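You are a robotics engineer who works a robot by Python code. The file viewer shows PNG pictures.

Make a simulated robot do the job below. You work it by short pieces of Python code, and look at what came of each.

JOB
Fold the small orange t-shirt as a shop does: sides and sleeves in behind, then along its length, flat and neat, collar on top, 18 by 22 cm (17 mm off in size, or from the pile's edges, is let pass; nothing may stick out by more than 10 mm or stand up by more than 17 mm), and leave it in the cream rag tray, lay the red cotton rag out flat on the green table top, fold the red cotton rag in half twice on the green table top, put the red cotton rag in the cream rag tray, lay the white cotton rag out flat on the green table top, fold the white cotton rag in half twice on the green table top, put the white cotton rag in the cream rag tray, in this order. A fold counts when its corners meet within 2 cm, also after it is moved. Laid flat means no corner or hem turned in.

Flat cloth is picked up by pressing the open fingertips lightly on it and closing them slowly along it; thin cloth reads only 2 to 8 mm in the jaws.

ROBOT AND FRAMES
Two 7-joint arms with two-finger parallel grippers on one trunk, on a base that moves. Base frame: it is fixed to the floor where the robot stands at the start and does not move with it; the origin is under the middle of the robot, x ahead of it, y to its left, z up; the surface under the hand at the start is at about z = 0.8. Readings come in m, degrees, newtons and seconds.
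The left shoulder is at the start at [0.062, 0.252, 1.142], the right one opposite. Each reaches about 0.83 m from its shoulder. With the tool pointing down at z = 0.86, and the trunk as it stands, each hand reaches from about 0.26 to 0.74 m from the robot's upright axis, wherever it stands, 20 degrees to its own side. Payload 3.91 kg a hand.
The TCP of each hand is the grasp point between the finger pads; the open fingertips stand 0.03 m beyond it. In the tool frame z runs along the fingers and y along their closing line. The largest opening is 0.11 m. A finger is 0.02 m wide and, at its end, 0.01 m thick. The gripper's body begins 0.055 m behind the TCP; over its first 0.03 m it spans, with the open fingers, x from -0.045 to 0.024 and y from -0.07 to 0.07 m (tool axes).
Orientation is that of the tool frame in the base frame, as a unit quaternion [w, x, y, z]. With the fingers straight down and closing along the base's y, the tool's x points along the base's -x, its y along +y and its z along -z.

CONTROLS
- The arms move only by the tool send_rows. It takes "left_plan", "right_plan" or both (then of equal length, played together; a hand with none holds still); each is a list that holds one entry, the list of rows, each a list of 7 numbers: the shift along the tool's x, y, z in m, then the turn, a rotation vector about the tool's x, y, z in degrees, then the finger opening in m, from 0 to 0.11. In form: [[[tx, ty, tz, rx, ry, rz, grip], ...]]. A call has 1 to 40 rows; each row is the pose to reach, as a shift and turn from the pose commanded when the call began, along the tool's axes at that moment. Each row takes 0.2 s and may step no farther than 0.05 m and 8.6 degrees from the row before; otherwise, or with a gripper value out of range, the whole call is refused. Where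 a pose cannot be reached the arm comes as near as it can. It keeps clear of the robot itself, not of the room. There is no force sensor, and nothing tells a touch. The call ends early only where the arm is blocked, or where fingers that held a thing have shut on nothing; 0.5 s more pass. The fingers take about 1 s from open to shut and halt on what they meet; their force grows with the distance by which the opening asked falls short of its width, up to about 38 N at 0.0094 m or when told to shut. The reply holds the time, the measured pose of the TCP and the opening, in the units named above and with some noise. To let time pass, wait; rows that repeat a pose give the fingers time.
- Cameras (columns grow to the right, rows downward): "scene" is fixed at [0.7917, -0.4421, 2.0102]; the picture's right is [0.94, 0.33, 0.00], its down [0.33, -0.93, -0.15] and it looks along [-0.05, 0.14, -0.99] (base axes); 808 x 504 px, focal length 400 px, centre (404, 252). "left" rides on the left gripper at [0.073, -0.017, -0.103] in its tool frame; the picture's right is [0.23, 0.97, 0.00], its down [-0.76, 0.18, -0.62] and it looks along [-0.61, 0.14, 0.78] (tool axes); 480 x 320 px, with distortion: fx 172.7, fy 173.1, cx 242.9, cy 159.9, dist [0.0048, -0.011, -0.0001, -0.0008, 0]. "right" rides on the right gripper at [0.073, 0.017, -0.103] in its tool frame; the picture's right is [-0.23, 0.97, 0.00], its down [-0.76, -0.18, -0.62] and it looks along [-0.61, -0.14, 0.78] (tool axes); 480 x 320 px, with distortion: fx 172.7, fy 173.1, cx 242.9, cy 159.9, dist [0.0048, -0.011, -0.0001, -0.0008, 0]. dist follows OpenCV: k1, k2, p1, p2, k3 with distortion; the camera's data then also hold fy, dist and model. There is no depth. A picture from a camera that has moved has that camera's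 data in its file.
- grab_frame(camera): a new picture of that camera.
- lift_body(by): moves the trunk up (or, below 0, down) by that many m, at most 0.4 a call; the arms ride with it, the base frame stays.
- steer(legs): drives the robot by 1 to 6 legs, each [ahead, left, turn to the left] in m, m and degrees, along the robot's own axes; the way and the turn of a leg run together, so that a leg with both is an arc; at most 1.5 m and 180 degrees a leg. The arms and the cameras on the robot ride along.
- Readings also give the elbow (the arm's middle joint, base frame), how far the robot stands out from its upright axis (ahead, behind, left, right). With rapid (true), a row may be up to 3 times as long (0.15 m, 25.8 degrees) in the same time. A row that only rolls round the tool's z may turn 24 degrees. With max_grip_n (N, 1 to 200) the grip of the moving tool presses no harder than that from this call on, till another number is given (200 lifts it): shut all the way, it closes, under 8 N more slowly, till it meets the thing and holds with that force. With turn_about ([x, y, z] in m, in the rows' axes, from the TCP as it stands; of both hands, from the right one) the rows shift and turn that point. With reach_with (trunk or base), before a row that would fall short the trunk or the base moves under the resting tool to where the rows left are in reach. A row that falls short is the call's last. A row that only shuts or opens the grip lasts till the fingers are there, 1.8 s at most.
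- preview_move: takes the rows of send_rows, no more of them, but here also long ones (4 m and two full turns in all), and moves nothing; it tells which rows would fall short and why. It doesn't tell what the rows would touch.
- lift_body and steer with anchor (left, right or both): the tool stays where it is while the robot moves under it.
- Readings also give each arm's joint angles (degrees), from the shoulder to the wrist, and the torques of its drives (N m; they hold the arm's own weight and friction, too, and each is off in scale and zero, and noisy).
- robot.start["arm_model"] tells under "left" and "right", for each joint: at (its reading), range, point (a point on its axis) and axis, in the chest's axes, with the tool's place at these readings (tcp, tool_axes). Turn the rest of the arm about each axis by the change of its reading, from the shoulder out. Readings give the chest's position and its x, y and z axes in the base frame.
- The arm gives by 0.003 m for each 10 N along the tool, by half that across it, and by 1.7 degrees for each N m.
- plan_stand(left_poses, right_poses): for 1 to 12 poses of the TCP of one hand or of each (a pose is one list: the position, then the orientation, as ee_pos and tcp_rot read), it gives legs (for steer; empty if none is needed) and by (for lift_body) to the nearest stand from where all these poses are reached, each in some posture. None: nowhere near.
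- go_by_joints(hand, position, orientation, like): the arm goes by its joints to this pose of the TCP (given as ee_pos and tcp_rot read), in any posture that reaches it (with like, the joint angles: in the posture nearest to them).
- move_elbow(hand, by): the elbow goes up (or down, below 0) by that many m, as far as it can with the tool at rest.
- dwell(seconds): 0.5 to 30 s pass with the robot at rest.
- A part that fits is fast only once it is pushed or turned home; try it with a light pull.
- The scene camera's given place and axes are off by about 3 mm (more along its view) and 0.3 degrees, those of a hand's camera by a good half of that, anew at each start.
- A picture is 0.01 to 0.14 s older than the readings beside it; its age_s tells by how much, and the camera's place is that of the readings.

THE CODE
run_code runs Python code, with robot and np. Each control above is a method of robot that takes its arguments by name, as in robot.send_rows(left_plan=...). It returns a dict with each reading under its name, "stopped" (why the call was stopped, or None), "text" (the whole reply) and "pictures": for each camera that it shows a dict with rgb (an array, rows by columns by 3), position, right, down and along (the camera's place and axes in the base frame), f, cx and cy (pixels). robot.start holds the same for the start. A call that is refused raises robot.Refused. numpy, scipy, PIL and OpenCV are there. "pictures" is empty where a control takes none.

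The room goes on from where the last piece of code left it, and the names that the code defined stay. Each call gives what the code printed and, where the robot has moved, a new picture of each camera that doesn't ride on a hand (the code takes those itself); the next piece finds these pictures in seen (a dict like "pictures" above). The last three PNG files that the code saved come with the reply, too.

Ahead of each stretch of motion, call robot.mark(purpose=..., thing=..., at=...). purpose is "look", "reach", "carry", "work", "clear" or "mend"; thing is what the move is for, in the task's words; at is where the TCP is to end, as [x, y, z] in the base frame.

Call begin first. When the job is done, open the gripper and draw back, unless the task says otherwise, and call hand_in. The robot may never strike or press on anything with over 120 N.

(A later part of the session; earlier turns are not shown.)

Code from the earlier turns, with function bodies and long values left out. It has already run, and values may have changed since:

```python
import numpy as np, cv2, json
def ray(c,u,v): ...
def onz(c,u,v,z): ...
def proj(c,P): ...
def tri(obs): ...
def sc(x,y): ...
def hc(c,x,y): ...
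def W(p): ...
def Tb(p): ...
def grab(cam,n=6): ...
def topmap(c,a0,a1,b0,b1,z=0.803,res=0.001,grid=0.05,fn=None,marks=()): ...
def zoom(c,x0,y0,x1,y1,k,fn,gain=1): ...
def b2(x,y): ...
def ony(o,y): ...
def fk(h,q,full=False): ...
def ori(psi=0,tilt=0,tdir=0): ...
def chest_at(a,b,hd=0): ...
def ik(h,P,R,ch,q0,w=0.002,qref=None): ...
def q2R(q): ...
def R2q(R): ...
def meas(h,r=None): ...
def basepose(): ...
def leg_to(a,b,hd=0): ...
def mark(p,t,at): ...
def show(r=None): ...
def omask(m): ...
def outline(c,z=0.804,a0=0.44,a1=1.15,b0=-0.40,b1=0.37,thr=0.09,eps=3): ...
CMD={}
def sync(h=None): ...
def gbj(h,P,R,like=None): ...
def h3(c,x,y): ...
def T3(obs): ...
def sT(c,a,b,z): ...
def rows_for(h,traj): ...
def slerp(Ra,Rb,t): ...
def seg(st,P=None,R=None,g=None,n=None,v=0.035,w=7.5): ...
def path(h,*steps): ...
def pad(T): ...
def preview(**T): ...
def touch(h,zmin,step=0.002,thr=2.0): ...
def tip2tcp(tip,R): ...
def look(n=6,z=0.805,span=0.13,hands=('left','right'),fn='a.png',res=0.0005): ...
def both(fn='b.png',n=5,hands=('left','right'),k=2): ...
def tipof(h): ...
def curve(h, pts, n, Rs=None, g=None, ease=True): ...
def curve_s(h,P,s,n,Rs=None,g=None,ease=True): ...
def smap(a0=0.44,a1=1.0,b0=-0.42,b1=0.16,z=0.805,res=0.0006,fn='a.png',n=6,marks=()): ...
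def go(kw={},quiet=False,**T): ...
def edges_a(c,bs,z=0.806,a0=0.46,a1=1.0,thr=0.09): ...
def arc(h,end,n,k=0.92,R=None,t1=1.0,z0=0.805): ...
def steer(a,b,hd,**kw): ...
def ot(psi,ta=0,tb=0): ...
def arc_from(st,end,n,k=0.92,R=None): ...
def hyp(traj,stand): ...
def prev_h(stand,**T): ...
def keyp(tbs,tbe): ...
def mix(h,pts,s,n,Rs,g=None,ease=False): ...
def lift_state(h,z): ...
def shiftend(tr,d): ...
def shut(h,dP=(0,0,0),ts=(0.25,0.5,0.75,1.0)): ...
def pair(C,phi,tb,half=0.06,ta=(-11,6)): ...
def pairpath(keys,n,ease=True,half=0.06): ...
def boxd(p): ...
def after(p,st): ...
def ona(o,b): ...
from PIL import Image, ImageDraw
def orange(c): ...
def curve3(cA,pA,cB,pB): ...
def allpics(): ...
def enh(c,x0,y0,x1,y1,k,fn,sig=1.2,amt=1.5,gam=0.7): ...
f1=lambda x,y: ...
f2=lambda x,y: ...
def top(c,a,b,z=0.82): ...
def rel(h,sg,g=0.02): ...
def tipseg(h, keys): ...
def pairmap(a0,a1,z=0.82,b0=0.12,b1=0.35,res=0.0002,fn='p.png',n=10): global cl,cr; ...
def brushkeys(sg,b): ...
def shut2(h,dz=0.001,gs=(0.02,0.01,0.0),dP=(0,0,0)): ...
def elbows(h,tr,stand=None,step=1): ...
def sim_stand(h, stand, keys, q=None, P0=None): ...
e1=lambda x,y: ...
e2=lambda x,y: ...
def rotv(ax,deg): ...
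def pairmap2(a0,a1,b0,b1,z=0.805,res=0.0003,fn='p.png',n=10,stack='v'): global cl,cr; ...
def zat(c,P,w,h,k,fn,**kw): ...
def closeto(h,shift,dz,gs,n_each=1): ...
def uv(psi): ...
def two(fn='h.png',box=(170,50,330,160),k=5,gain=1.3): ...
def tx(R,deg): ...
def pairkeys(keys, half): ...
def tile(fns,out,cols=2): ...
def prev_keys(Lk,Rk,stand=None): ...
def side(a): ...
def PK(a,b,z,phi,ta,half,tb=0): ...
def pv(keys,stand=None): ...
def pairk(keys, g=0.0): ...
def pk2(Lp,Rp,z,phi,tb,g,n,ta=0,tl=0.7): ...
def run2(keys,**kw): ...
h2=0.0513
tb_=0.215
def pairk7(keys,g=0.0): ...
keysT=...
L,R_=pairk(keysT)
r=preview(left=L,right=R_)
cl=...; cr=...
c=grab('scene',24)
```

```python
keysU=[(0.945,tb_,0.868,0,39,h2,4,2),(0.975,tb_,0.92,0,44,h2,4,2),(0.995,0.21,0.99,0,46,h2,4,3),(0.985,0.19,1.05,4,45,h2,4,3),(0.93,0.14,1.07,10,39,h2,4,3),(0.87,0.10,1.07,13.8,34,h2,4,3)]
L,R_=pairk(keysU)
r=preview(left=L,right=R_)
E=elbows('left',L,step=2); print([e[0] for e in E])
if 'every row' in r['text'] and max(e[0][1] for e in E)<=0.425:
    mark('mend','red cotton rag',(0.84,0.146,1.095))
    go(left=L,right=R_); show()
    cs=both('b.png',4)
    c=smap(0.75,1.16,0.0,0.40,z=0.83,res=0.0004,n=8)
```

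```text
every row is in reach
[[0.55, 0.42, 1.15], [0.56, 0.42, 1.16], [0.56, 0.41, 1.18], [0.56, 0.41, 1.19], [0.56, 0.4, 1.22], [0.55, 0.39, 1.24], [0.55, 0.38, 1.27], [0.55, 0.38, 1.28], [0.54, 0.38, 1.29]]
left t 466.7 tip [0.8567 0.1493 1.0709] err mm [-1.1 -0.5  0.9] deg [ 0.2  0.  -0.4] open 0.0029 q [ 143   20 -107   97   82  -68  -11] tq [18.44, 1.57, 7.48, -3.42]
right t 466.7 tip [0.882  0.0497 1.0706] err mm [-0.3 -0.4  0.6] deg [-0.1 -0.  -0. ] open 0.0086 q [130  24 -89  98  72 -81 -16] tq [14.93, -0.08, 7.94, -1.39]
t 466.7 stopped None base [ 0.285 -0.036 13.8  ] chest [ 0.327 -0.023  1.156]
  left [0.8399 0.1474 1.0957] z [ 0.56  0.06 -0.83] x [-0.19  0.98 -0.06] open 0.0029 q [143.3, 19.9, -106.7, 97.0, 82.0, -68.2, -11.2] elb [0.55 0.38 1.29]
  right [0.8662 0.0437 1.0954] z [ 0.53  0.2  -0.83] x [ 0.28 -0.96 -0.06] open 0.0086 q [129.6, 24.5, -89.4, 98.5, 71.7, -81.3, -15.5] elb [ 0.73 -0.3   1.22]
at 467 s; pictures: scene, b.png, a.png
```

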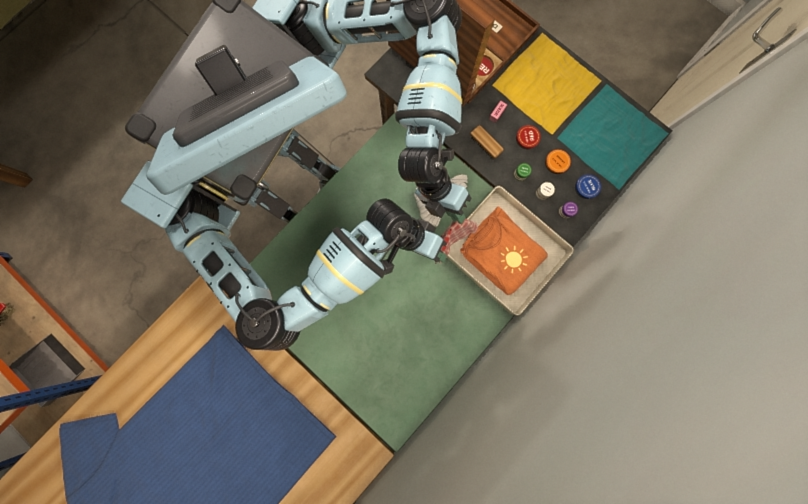

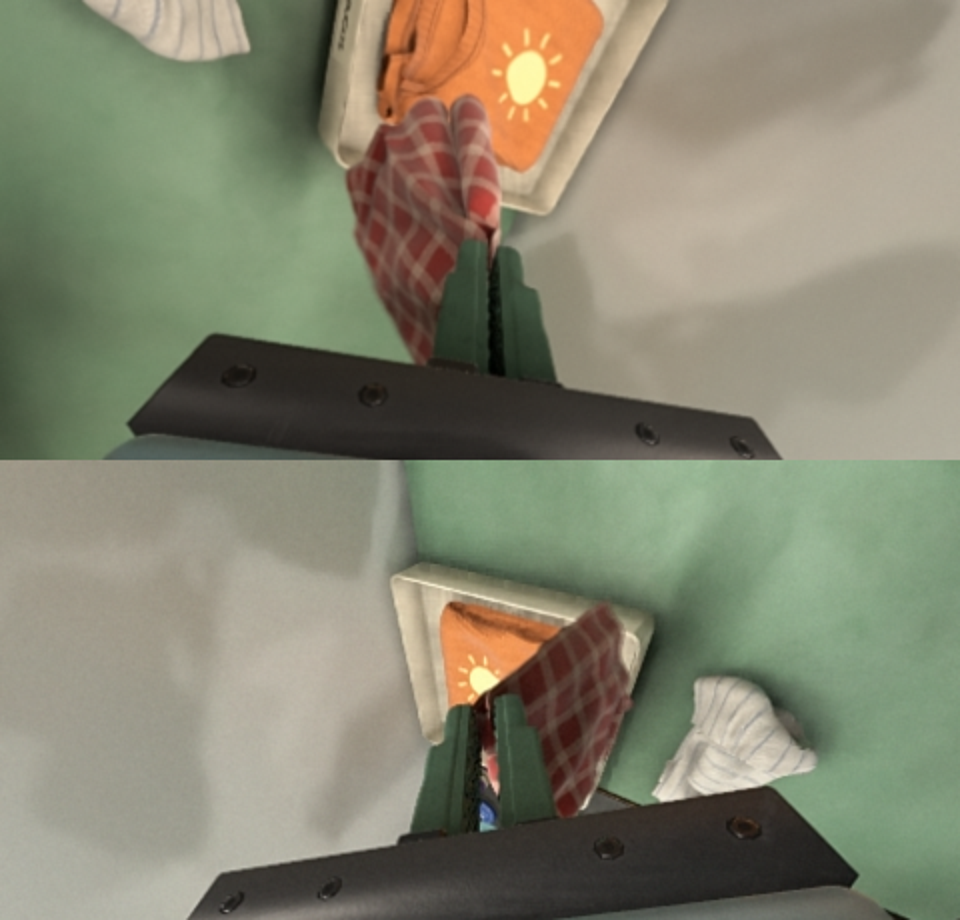

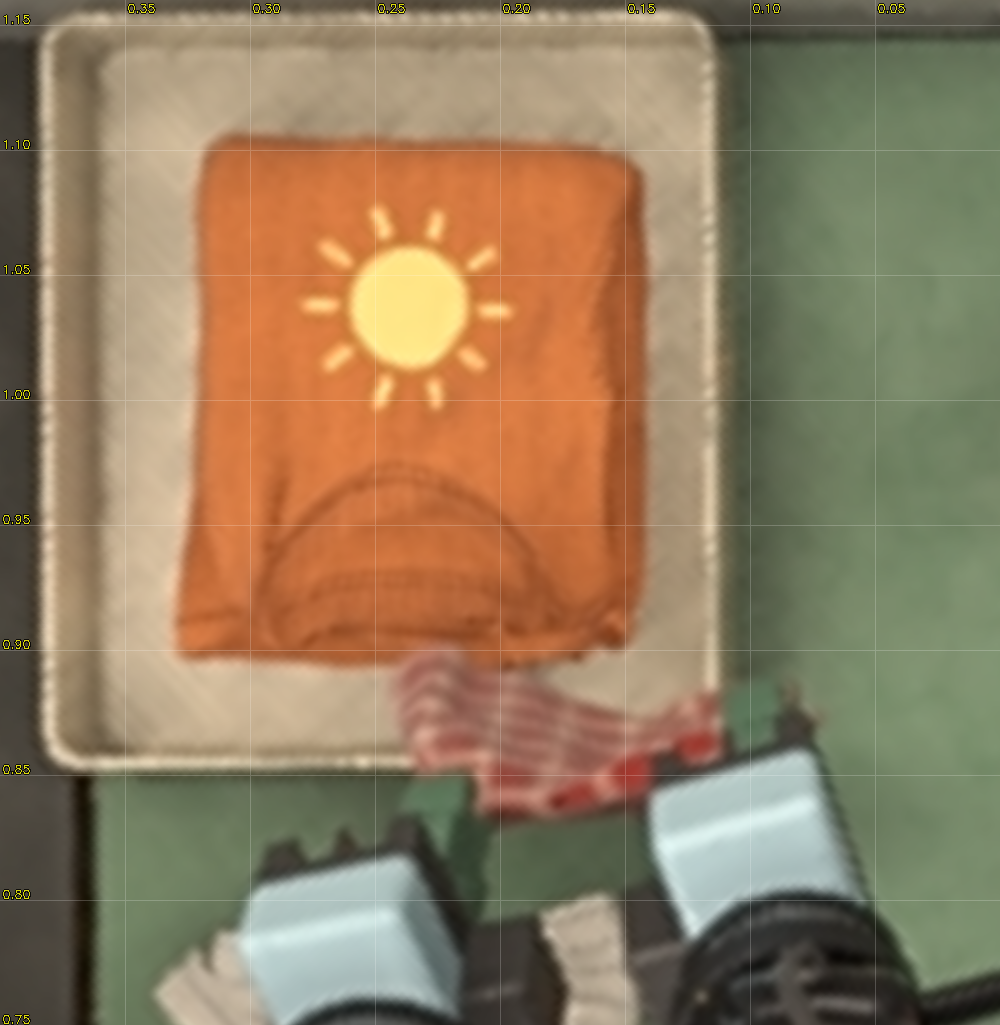

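```python
mark('mend','red cotton rag',(0.71,-0.225,1.095))
steer(0.135,-0.17,0)
print(tipof('left'),tipof('right'))
tl=tipof('left'); tr_=tipof('right'); Rl=CMD['left'][1]; Rr=CMD['right'][1]
L=tipseg('left',[(tl+[0,0.002,0.001],Rl,0.02,2),(tl+[-0.005,0.012,0.012],Rl,0.035,2),(tl+[-0.02,0.07,0.03],Rl,0.04,3),((0.68,0.04,1.06),ot(-90,22,-8),0.04,4)])
R_=tipseg('right',[(tr_,Rr,0.0,3),(tr_+[0,0.0,0.02],Rr,0.0,3),((0.715,-0.20,1.135),ot(90,32,0),0.0,5)])
r=preview(left=L,right=R_)
if 'every row' in r['text']:
    mark('mend','red cotton rag',(0.70,-0.20,1.16))
    go(left=L,right=R_); show()
    cl=grab('left',4); cr=grab('right',4)
    Image.fromarray(np.vstack([cl['rgb'],cr['rgb']])).resize((960,1280),Image.BICUBIC).save('b.png')
    c=smap(0.55,0.9,-0.38,0.0,z=0.95,res=0.0004,n=8)
```

```text
['stands out: [0.61, 0.29, 0.4, 0.42]']
t 469.7 stopped None base [ 0.135 -0.167  0.2  ] chest [ 0.176 -0.167  1.156]
  left [ 0.7138 -0.1219  1.0954] z [ 0.56 -0.06 -0.83] x [ 0.03  1.   -0.05] open 0.0029 q [143.3, 19.7, -106.7, 96.7, 82.0, -68.4, -10.7] elb [0.48 0.17 1.29]
  right [ 0.7152 -0.228   1.0953] z [ 0.56  0.07 -0.83] x [ 0.04 -1.   -0.06] open 0.0089 q [129.6, 24.4, -89.4, 98.5, 71.6, -81.3, -15.5] elb [ 0.5  -0.53  1.22]
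[ 0.7305 -0.1239  1.0706] [ 0.732  -0.2259  1.0705]
every row is in reach
left t 472.4 tip [0.679  0.0396 1.0597] err mm [-1.1 -0.4 -0.3] deg [-0.  -0.1  0.2] open 0.0408 q [ 145   48 -107  109   95  -71  -29] tq [16.67, -1.66, 7.99, -1.92]
right t 472.4 tip [ 0.7141 -0.2     1.1348] err mm [-0.9 -0.1 -0.2] deg [ 0.2 -0.   0.2] open 0.0089 q [136  17 -86  91  79 -91 -16] tq [14.66, 1.89, 7.36, -2.23]
t 472.4 stopped None base [ 0.135 -0.167  0.2  ] chest [ 0.175 -0.167  1.156]
  left [0.6677 0.0437 1.0872] z [ 0.38 -0.13 -0.92] x [ 0.02  0.99 -0.14] open 0.0408 q [145.0, 48.2, -107.0, 109.2, 94.6, -70.7, -29.3] elb [0.41 0.31 1.26]
  right [ 0.6982 -0.2001  1.1602] z [ 0.53  0.01 -0.85] x [ 0. -1. -0.] open 0.0089 q [136.0, 17.1, -85.8, 91.2, 78.8, -90.6, -16.4] elb [ 0.5  -0.49  1.26]
at 473 s; pictures: scene, b.png, a.png
```

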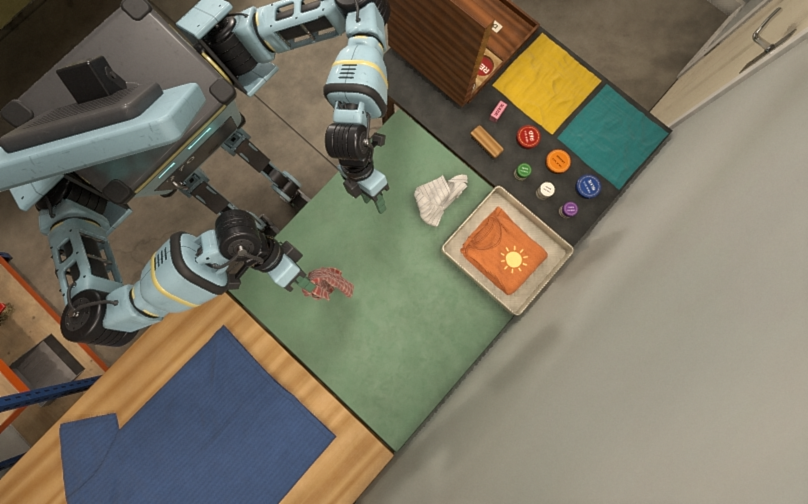

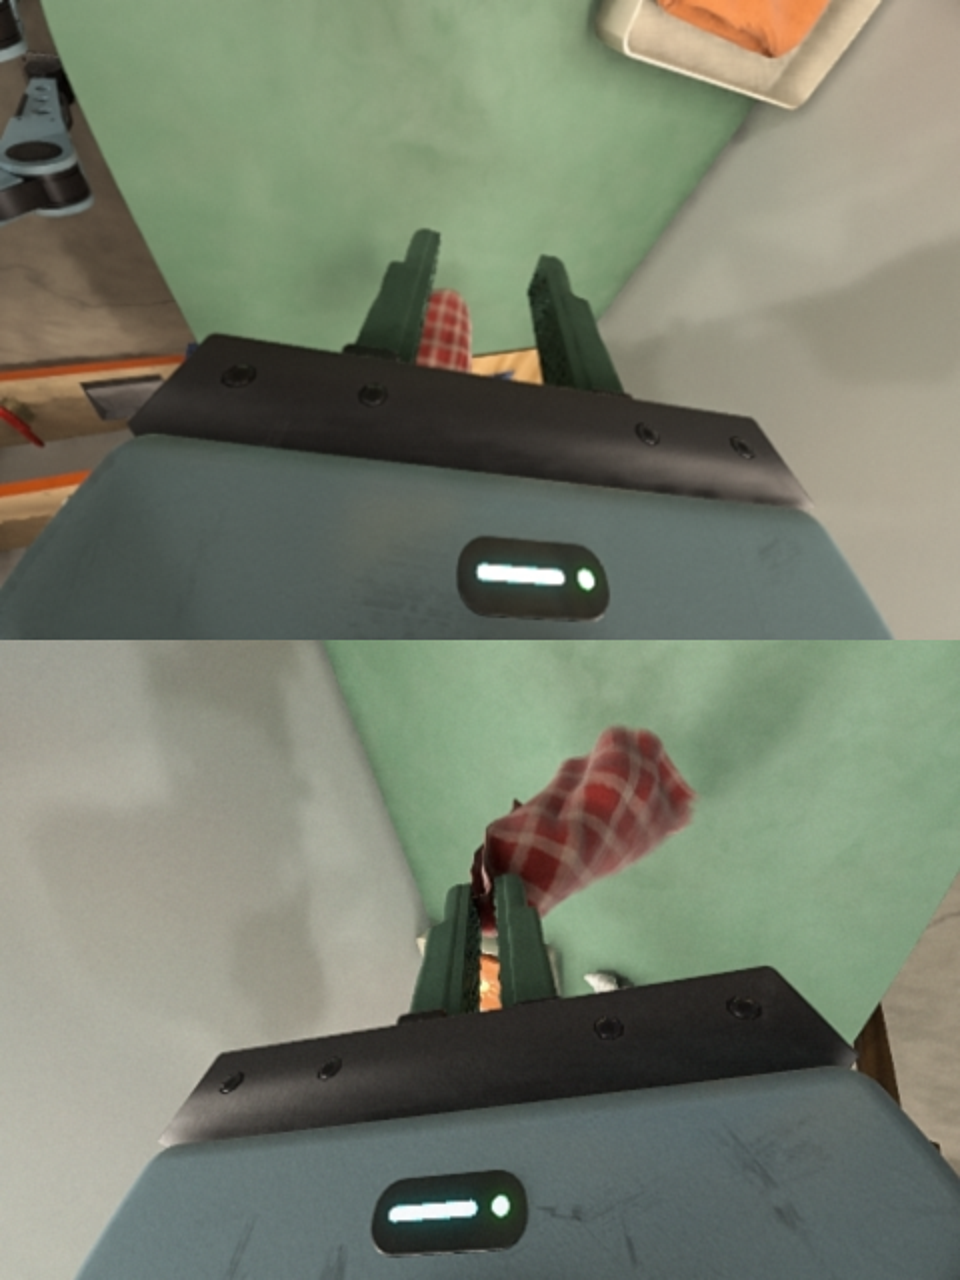

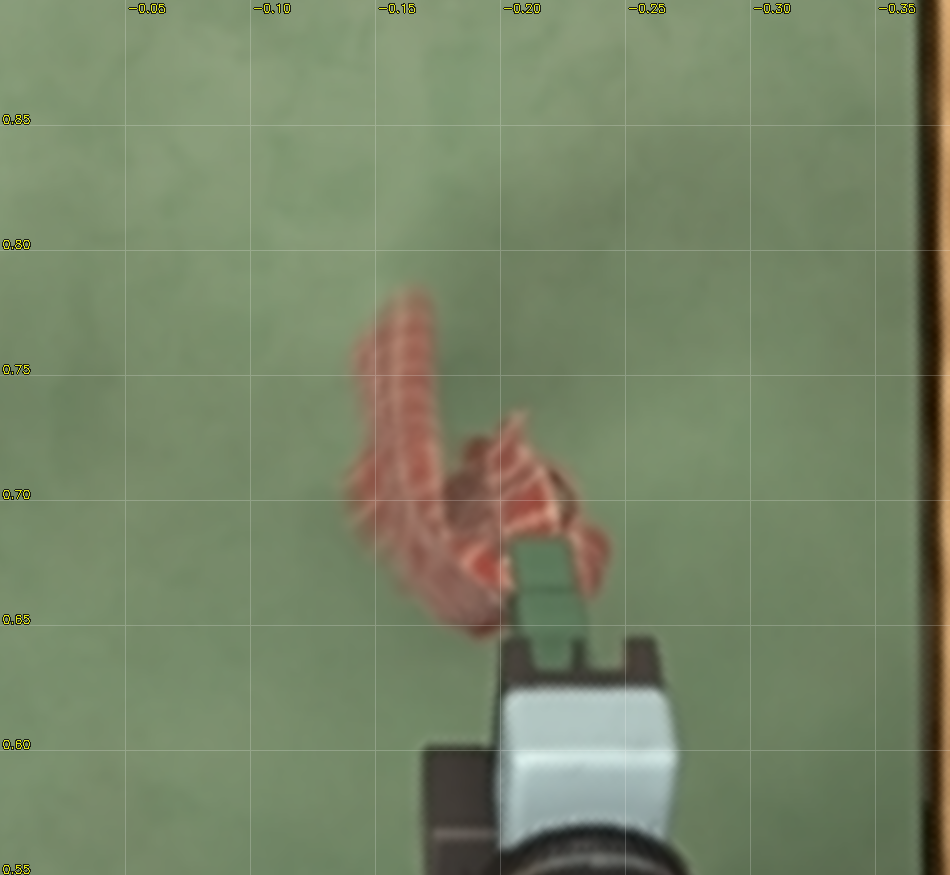

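```python
cl=grab('left',6); cr=grab('right',6)
enh(cl,180,110,290,200,8,'l2.png',amt=0.6,gam=0.85); enh(cr,225,35,360,150,6,'r2.png',amt=0.6,gam=0.75); tile(['l2.png','r2.png'],'h.png')
o,d=ray(cl,222,145); o=Tb(o); d=Tb(d)
for b in(-0.13,-0.15,-0.17,-0.2): print(b,(o+d*(b-o[1])/d[1]).round(3))
for u,v in((310,44),(346,78),(258,81)):
    print([Tb(onz(cr,u,v,z)).round(3).tolist() for z in(0.86,0.92,0.98,1.04)])
```

```text
-0.13 [ 0.732 -0.13   0.904]
-0.15 [ 0.741 -0.15   0.884]
-0.17 [ 0.75  -0.17   0.864]
-0.2 [ 0.764 -0.2    0.833]
[[0.734, -0.214, 0.86], [0.718, -0.224, 0.92], [0.701, -0.233, 0.98], [0.684, -0.243, 1.04]]
[[0.669, -0.151, 0.86], [0.663, -0.171, 0.92], [0.657, -0.19, 0.98], [0.651, -0.21, 1.04]]
[[0.854, -0.156, 0.86], [0.818, -0.175, 0.92], [0.783, -0.194, 0.98], [0.747, -0.212, 1.04]]
at 476 s; pictures: h.png
```

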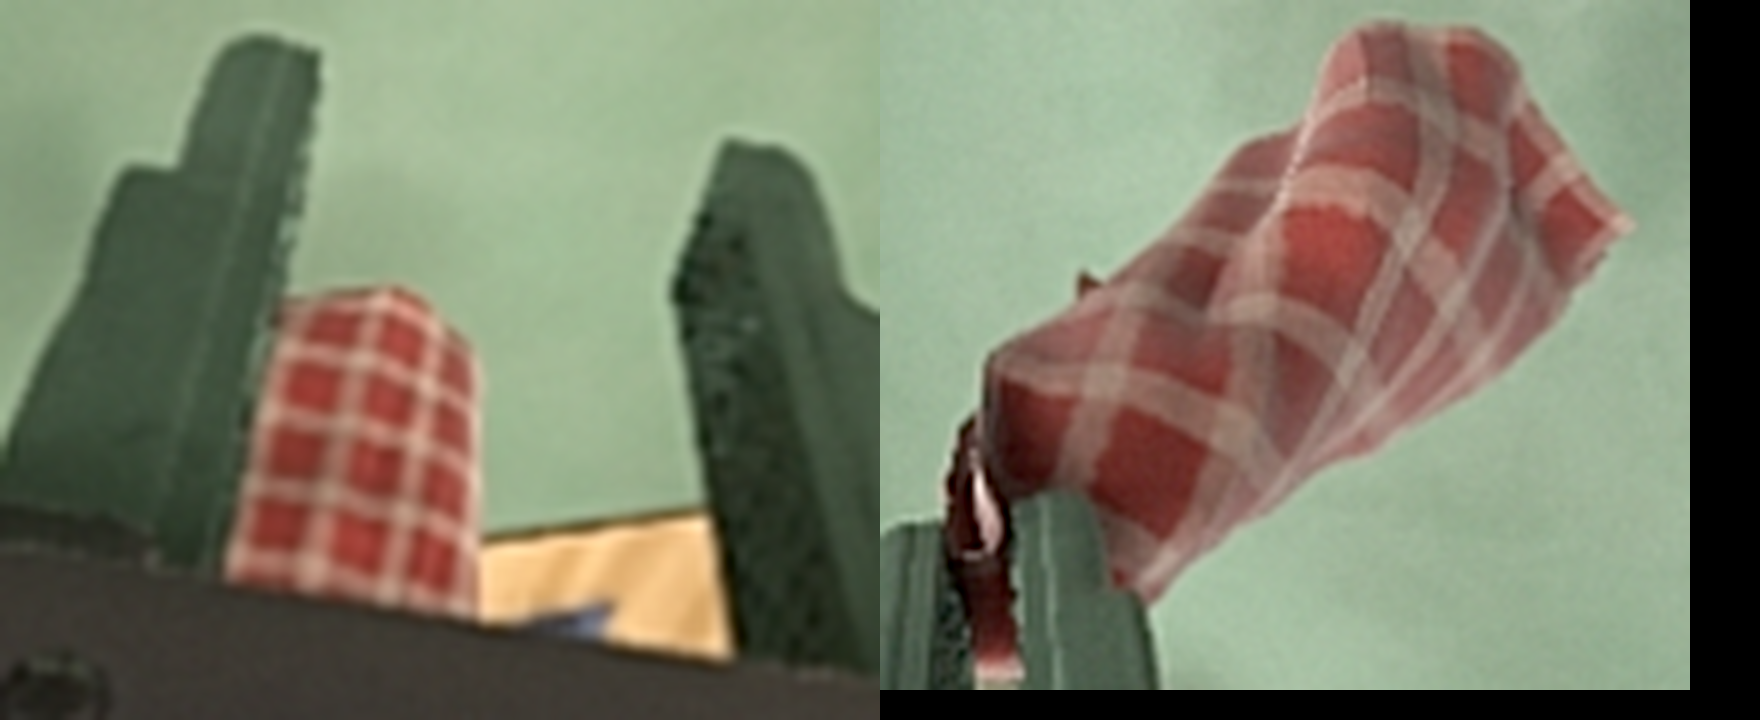

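```python
mark('mend','red cotton rag',(0.665,-0.05,0.85))
R_=tipseg('right',[((0.69,-0.27,1.125),ot(90,29,0),0.0,3),((0.675,-0.315,1.108),ot(90,27,0),0.0,3),((0.675,-0.31,1.095),ot(90,26,0),0.0,2),((0.675,-0.25,1.05),ot(90,22,0),0.0,3),((0.675,-0.15,0.95),ot(90,15,0),0.0,5),((0.675,-0.07,0.86),ot(90,10,-4),0.0,4),((0.675,-0.05,0.825),ot(90,8,-6),0.0,3)])
L=tipseg('left',[((0.66,0.10,1.02),ot(-90,18,-8),0.04,6),((0.65,0.12,0.97),ot(-90,12,-15),0.04,8)])
r=preview(left=L,right=R_); print(max(e[0][1] for e in elbows('left',L,step=2)))
if 'every row' in r['text']:
    go(left=L,right=R_)
    c=smap(0.52,0.86,-0.40,0.02,z=0.815,res=0.0004,n=10)
    cs=both('b.png',4)
```

```text
every row is in reach
0.37
left t 481.2 tip [0.6494 0.1192 0.9705] err mm [-0.5 -0.8  0.5] deg [0.1 0.1 0. ] open 0.0408 q [ 136   62 -110  109  101  -66  -47] tq [14.57, -2.0, 8.02, -1.03]
right t 481.2 tip [ 0.6745 -0.0505  0.825 ] err mm [-0.5 -0.5  0.1] deg [ 0.1  0.1 -0.1] open 0.0086 q [107 -17 -98  50  77 -83 -21] tq [14.97, -2.27, 5.49, -0.51]
at 481 s; pictures: scene, a.png, b.png
```

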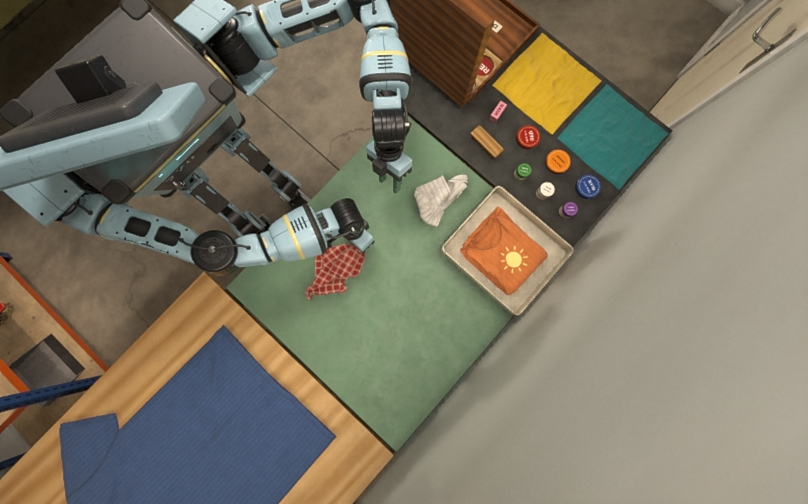

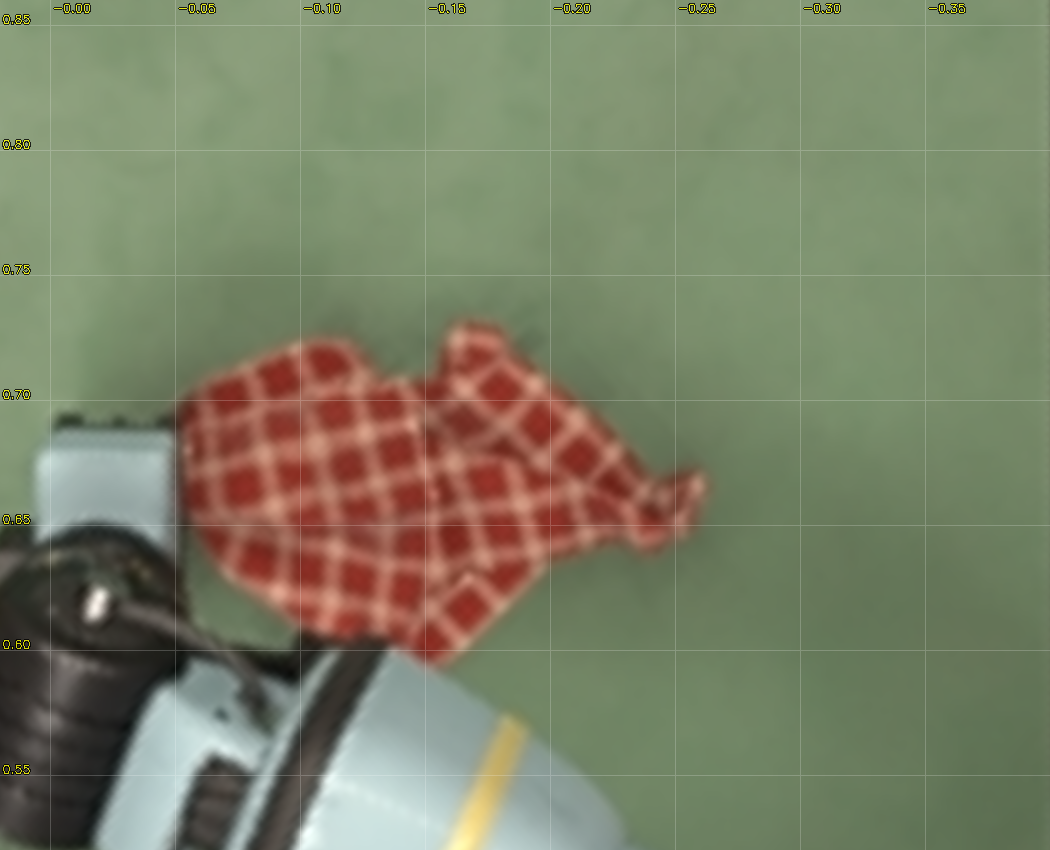

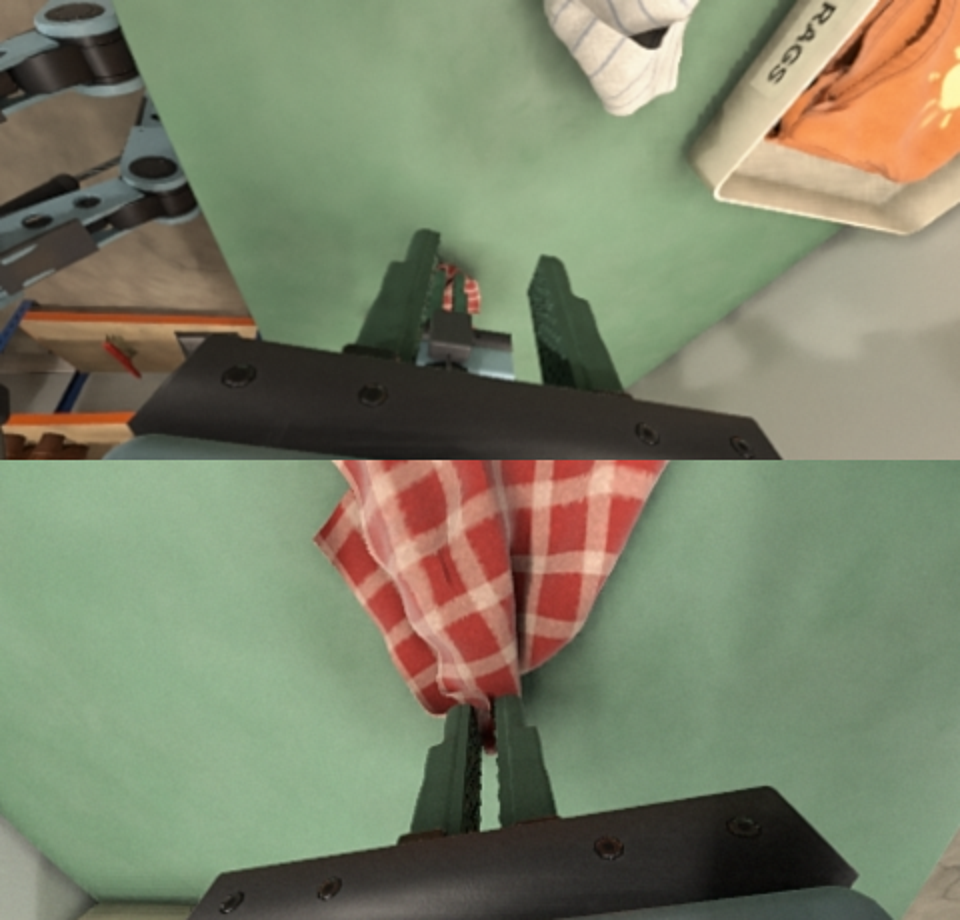

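```python
mark('mend','red cotton rag',(0.655,-0.22,0.97))
R_=tipseg('right',[((0.675,-0.049,0.827),ot(90,8,-6),0.025,2),((0.675,-0.046,0.845),ot(90,8,-6),0.035,2),((0.67,-0.08,0.91),ot(90,6,0),0.04,3),((0.66,-0.22,0.94),ot(90,3,8),0.05,5)])
go(right=R_)
cr=grab('right',8); enh(cr,90,0,390,200,5,'h.png',amt=0.6,gam=0.85)
topmap(cr,0.56,0.78,-0.30,0.0,0.815,0.0003,0.02,'p.png')
c=smap(0.52,0.86,-0.40,0.02,z=0.815,res=0.0004,n=10)
```

```text
right t 484.1 tip [ 0.6591 -0.2206  0.94  ] err mm [-0.9 -0.6  0. ] deg [ 0.1  0.  -0.1] open 0.0499 q [110  24 -80  93  85 -90 -21] tq [15.59, -0.45, 7.67, -0.03]
at 484 s; pictures: scene, h.png, p.png, a.png
```

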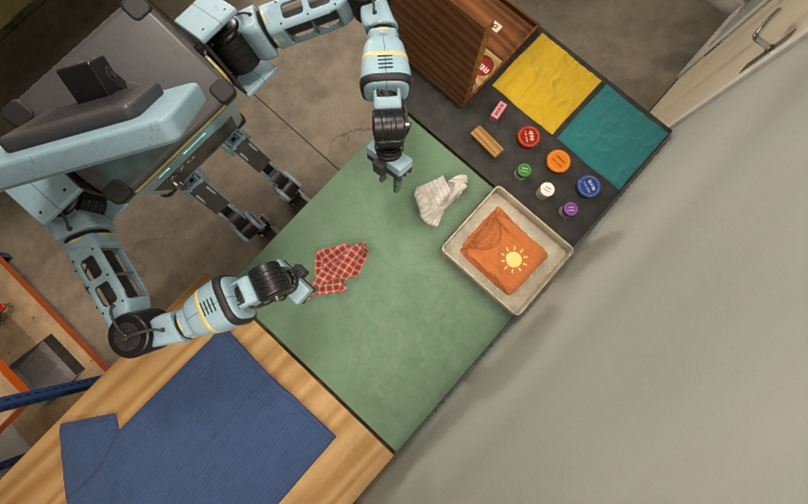

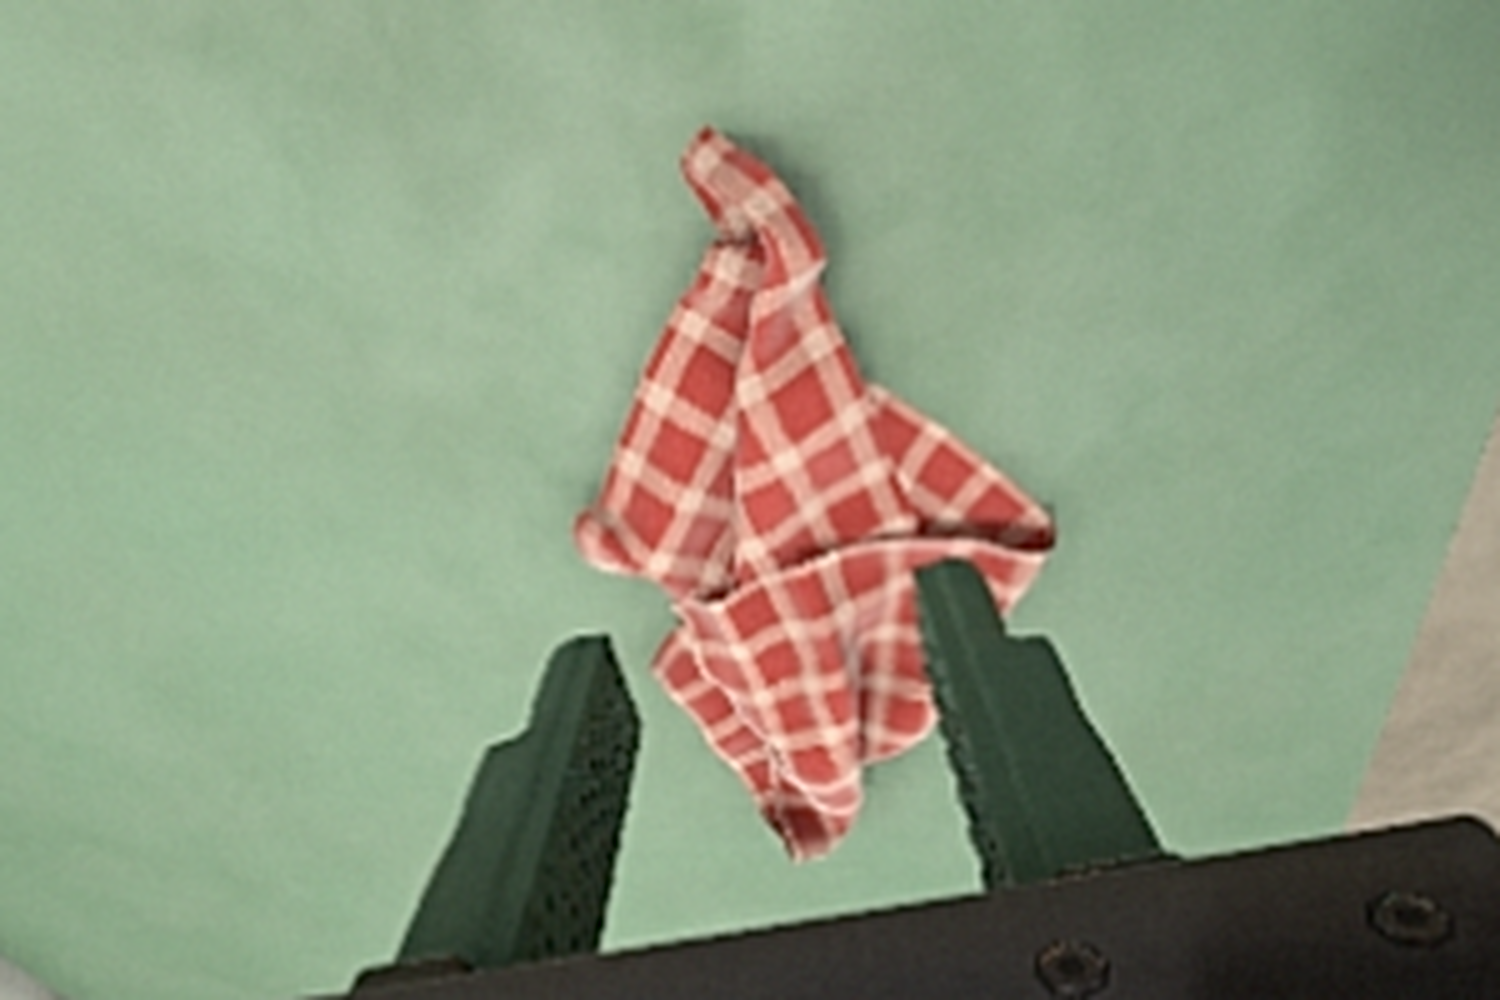

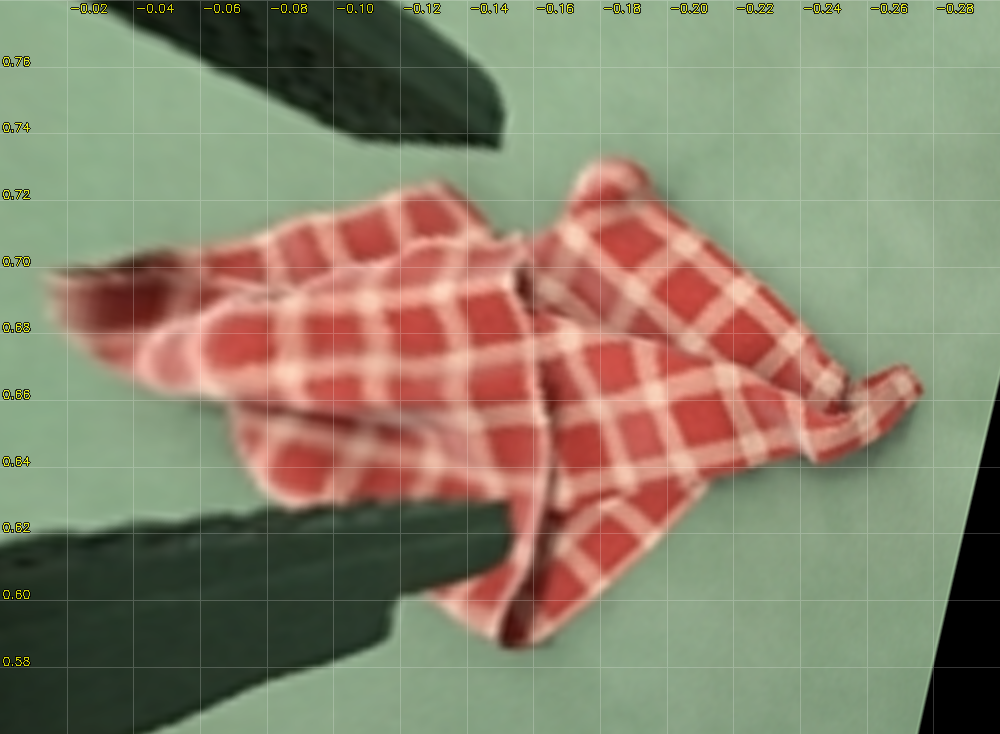

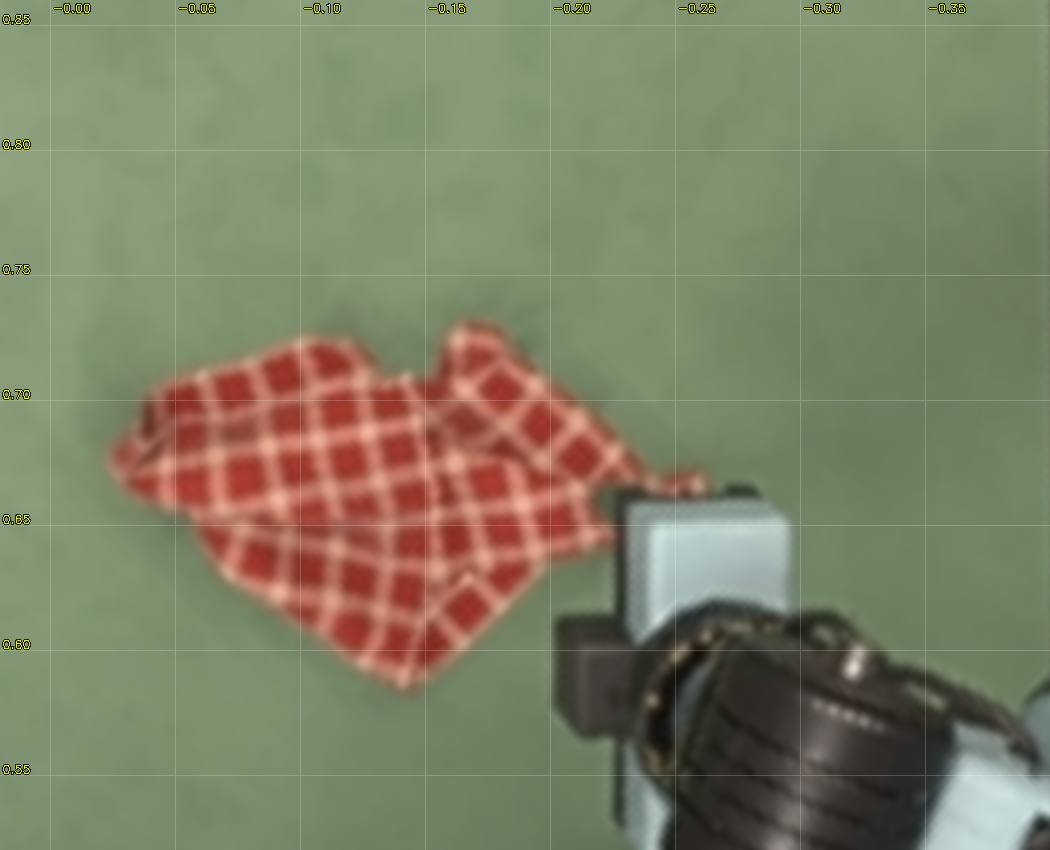

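```python
mark('mend','red cotton rag',(0.66,-0.268,0.875))
RC=ot(115,0,0)
R_=tipseg('right',[((0.66,-0.255,0.89),ot(105,0,4),0.04,5),((0.659,-0.266,0.845),RC,0.036,7)])
L=tipseg('left',[((0.70,0.02,0.95),ot(-120,6,-12),0.04,5),((0.735,-0.075,0.90),ot(-150,0,-12),0.04,7)])
r=preview(left=L,right=R_)
if 'every row' in r['text']:
    go(left=L,right=R_)
    cl=grab('left',8); cr=grab('right',8)
    fl=zat(cl,(0.70,-0.13,0.815),140,100,6,'l2.png'); fr=zat(cr,(0.665,-0.245,0.81),140,100,6,'r2.png'); tile(['l2.png','r2.png'],'h.png')
    pairmap2(0.60,0.76,-0.30,-0.03,z=0.812,res=0.00025,stack='v')
```

```text
every row is in reach
left t 487.1 tip [ 0.7341 -0.0759  0.9003] err mm [-0.9 -0.8  0.3] deg [-0.1 -0.2 -0.2] open 0.0408 q [ 120   21 -104   72  106  -71 -103] tq [22.86, 1.29, 7.68, -0.48]
right t 487.1 tip [ 0.6579 -0.2663  0.8449] err mm [-1.2 -0.3 -0.1] deg [ 0.  -0.3 -0.1] open 0.0348 q [104  25 -88  90  79 -87 -50] tq [15.36, 0.33, 7.72, 0.57]
l2.png 174 78 6
r2.png 163 81 6
cams [0.7877 0.0016 1.0198] [ 0.6735 -0.339   0.9778]
at 487 s; pictures: scene, h.png, p.png
```

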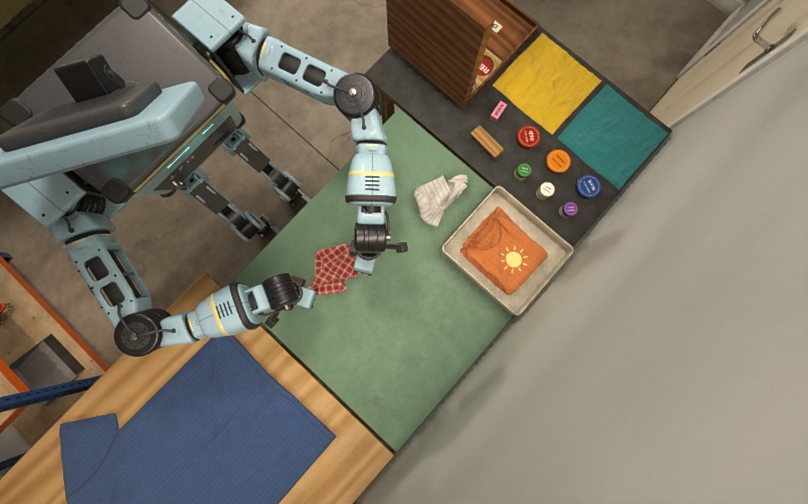

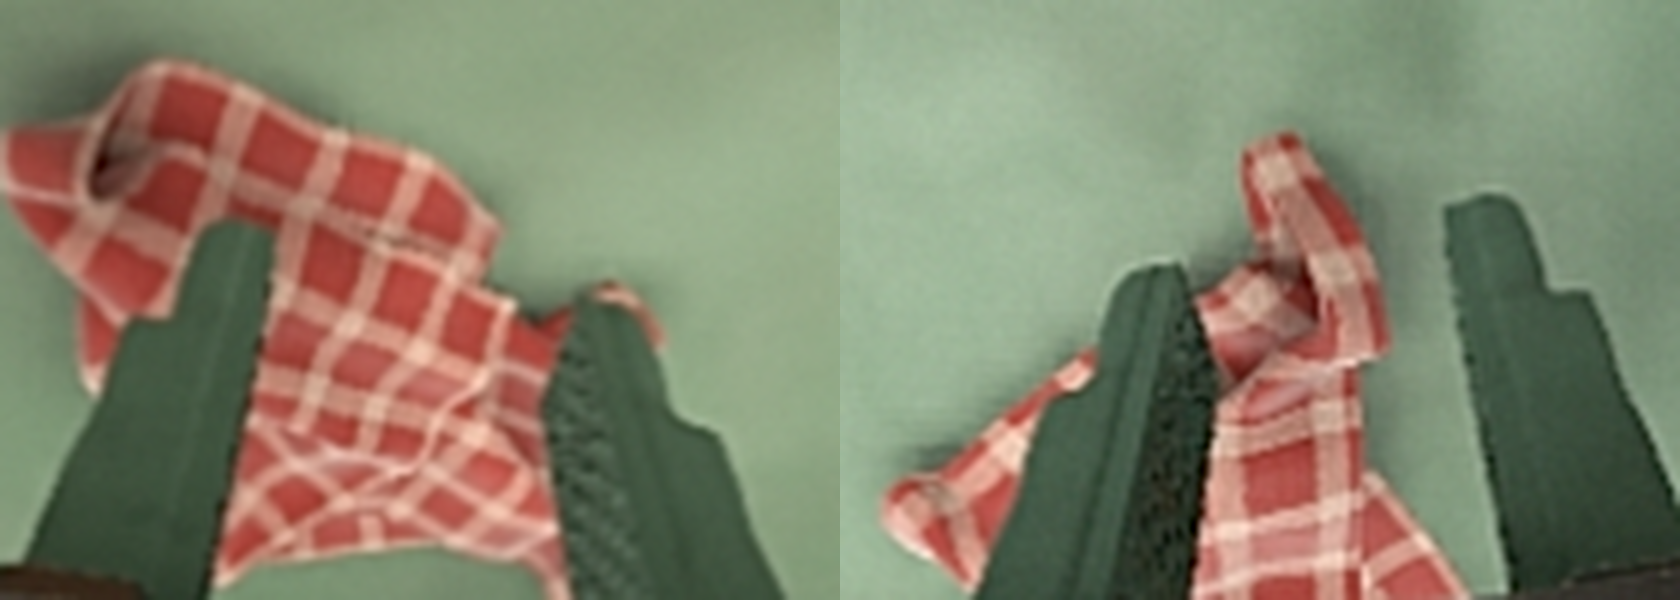

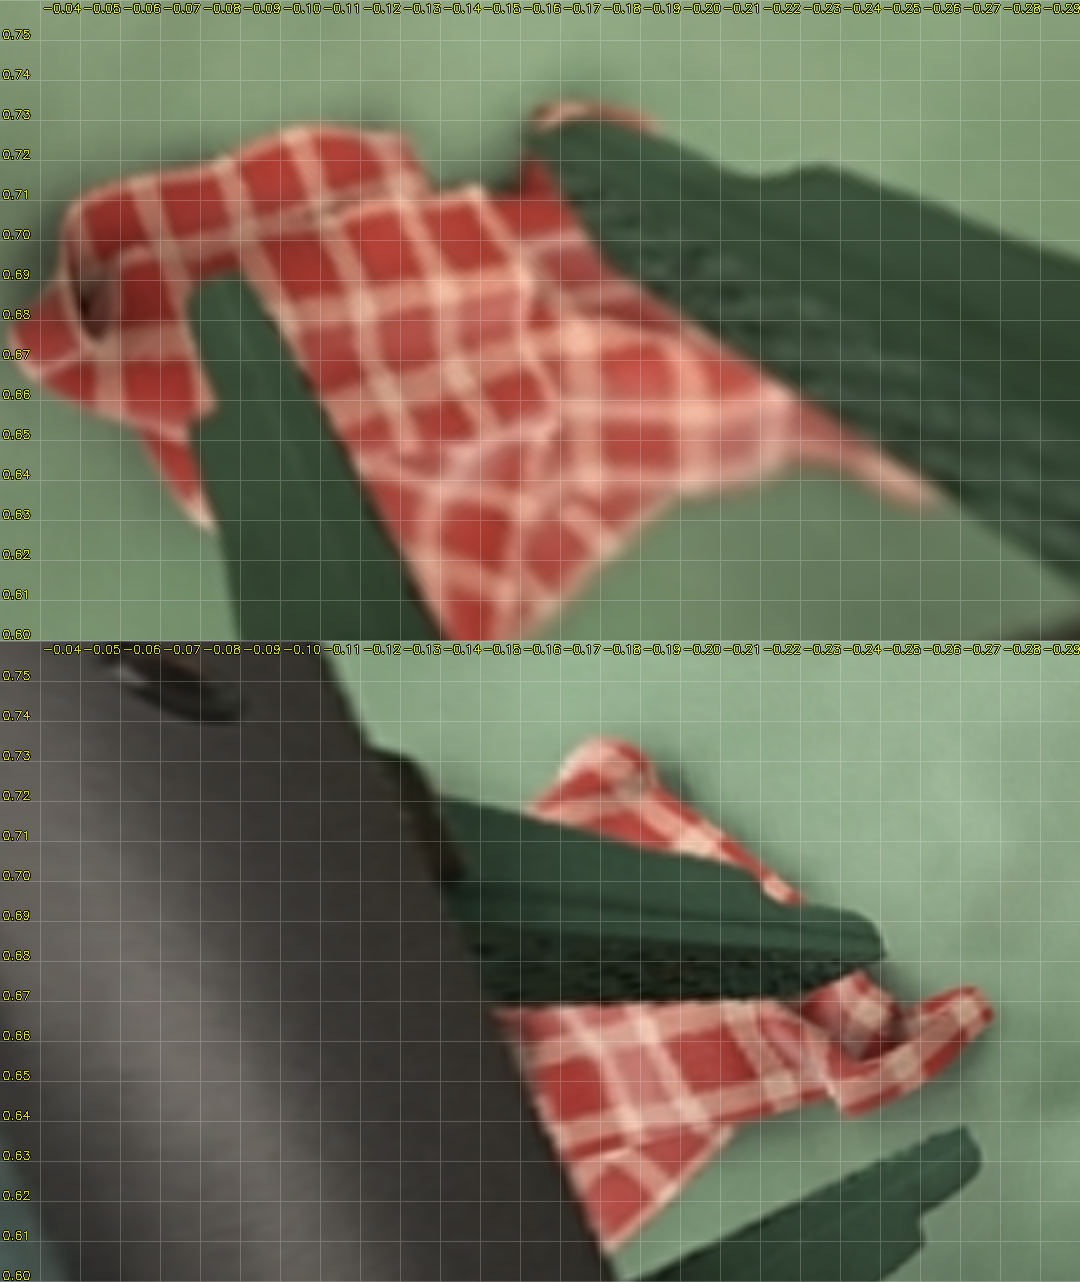

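```python
mark('mend','red cotton rag',(0.723,-0.104,0.86))
RD=tx(ot(-174,2,0),0.7)
L=tipseg('left',[((0.728,-0.098,0.86),ot(-166,1,-4),0.036,3),((0.7235,-0.104,0.828),RD,0.033,3)])
R_=tipseg('right',[((0.65,-0.31,0.90),ot(100,0,8),0.036,4)])
r=preview(left=L,right=R_)
if 'every row' in r['text']:
    go(left=L,right=R_)
    cl=grab('left',8); cr=grab('right',8)
    fl=zat(cl,(0.71,-0.11,0.81),140,100,6,'l2.png'); fr=zat(cr,(0.71,-0.12,0.81),140,100,6,'r2.png'); tile(['l2.png','r2.png'],'h.png')
    topmap(cl,0.66,0.75,-0.19,-0.04,0.807,0.00015,0.01,'p.png')
```

```text
every row is in reach
left t 488.8 tip [ 0.7233 -0.105   0.8284] err mm [-0.2 -1.   0.4] deg [ 0.1 -0.1 -0.2] open 0.0319 q [ 117   10 -111   67   97  -71 -118] tq [22.7, 1.62, 6.67, -0.84]
right t 488.8 tip [ 0.6489 -0.3104  0.9001] err mm [-1.2 -0.4  0.1] deg [-0.1 -0.1 -0.1] open 0.0348 q [106  37 -82  99  86 -86 -39] tq [14.07, 0.17, 7.93, 0.05]
l2.png 173 84 6
r2.png 148 131 6
at 489 s; pictures: scene, h.png, p.png
```

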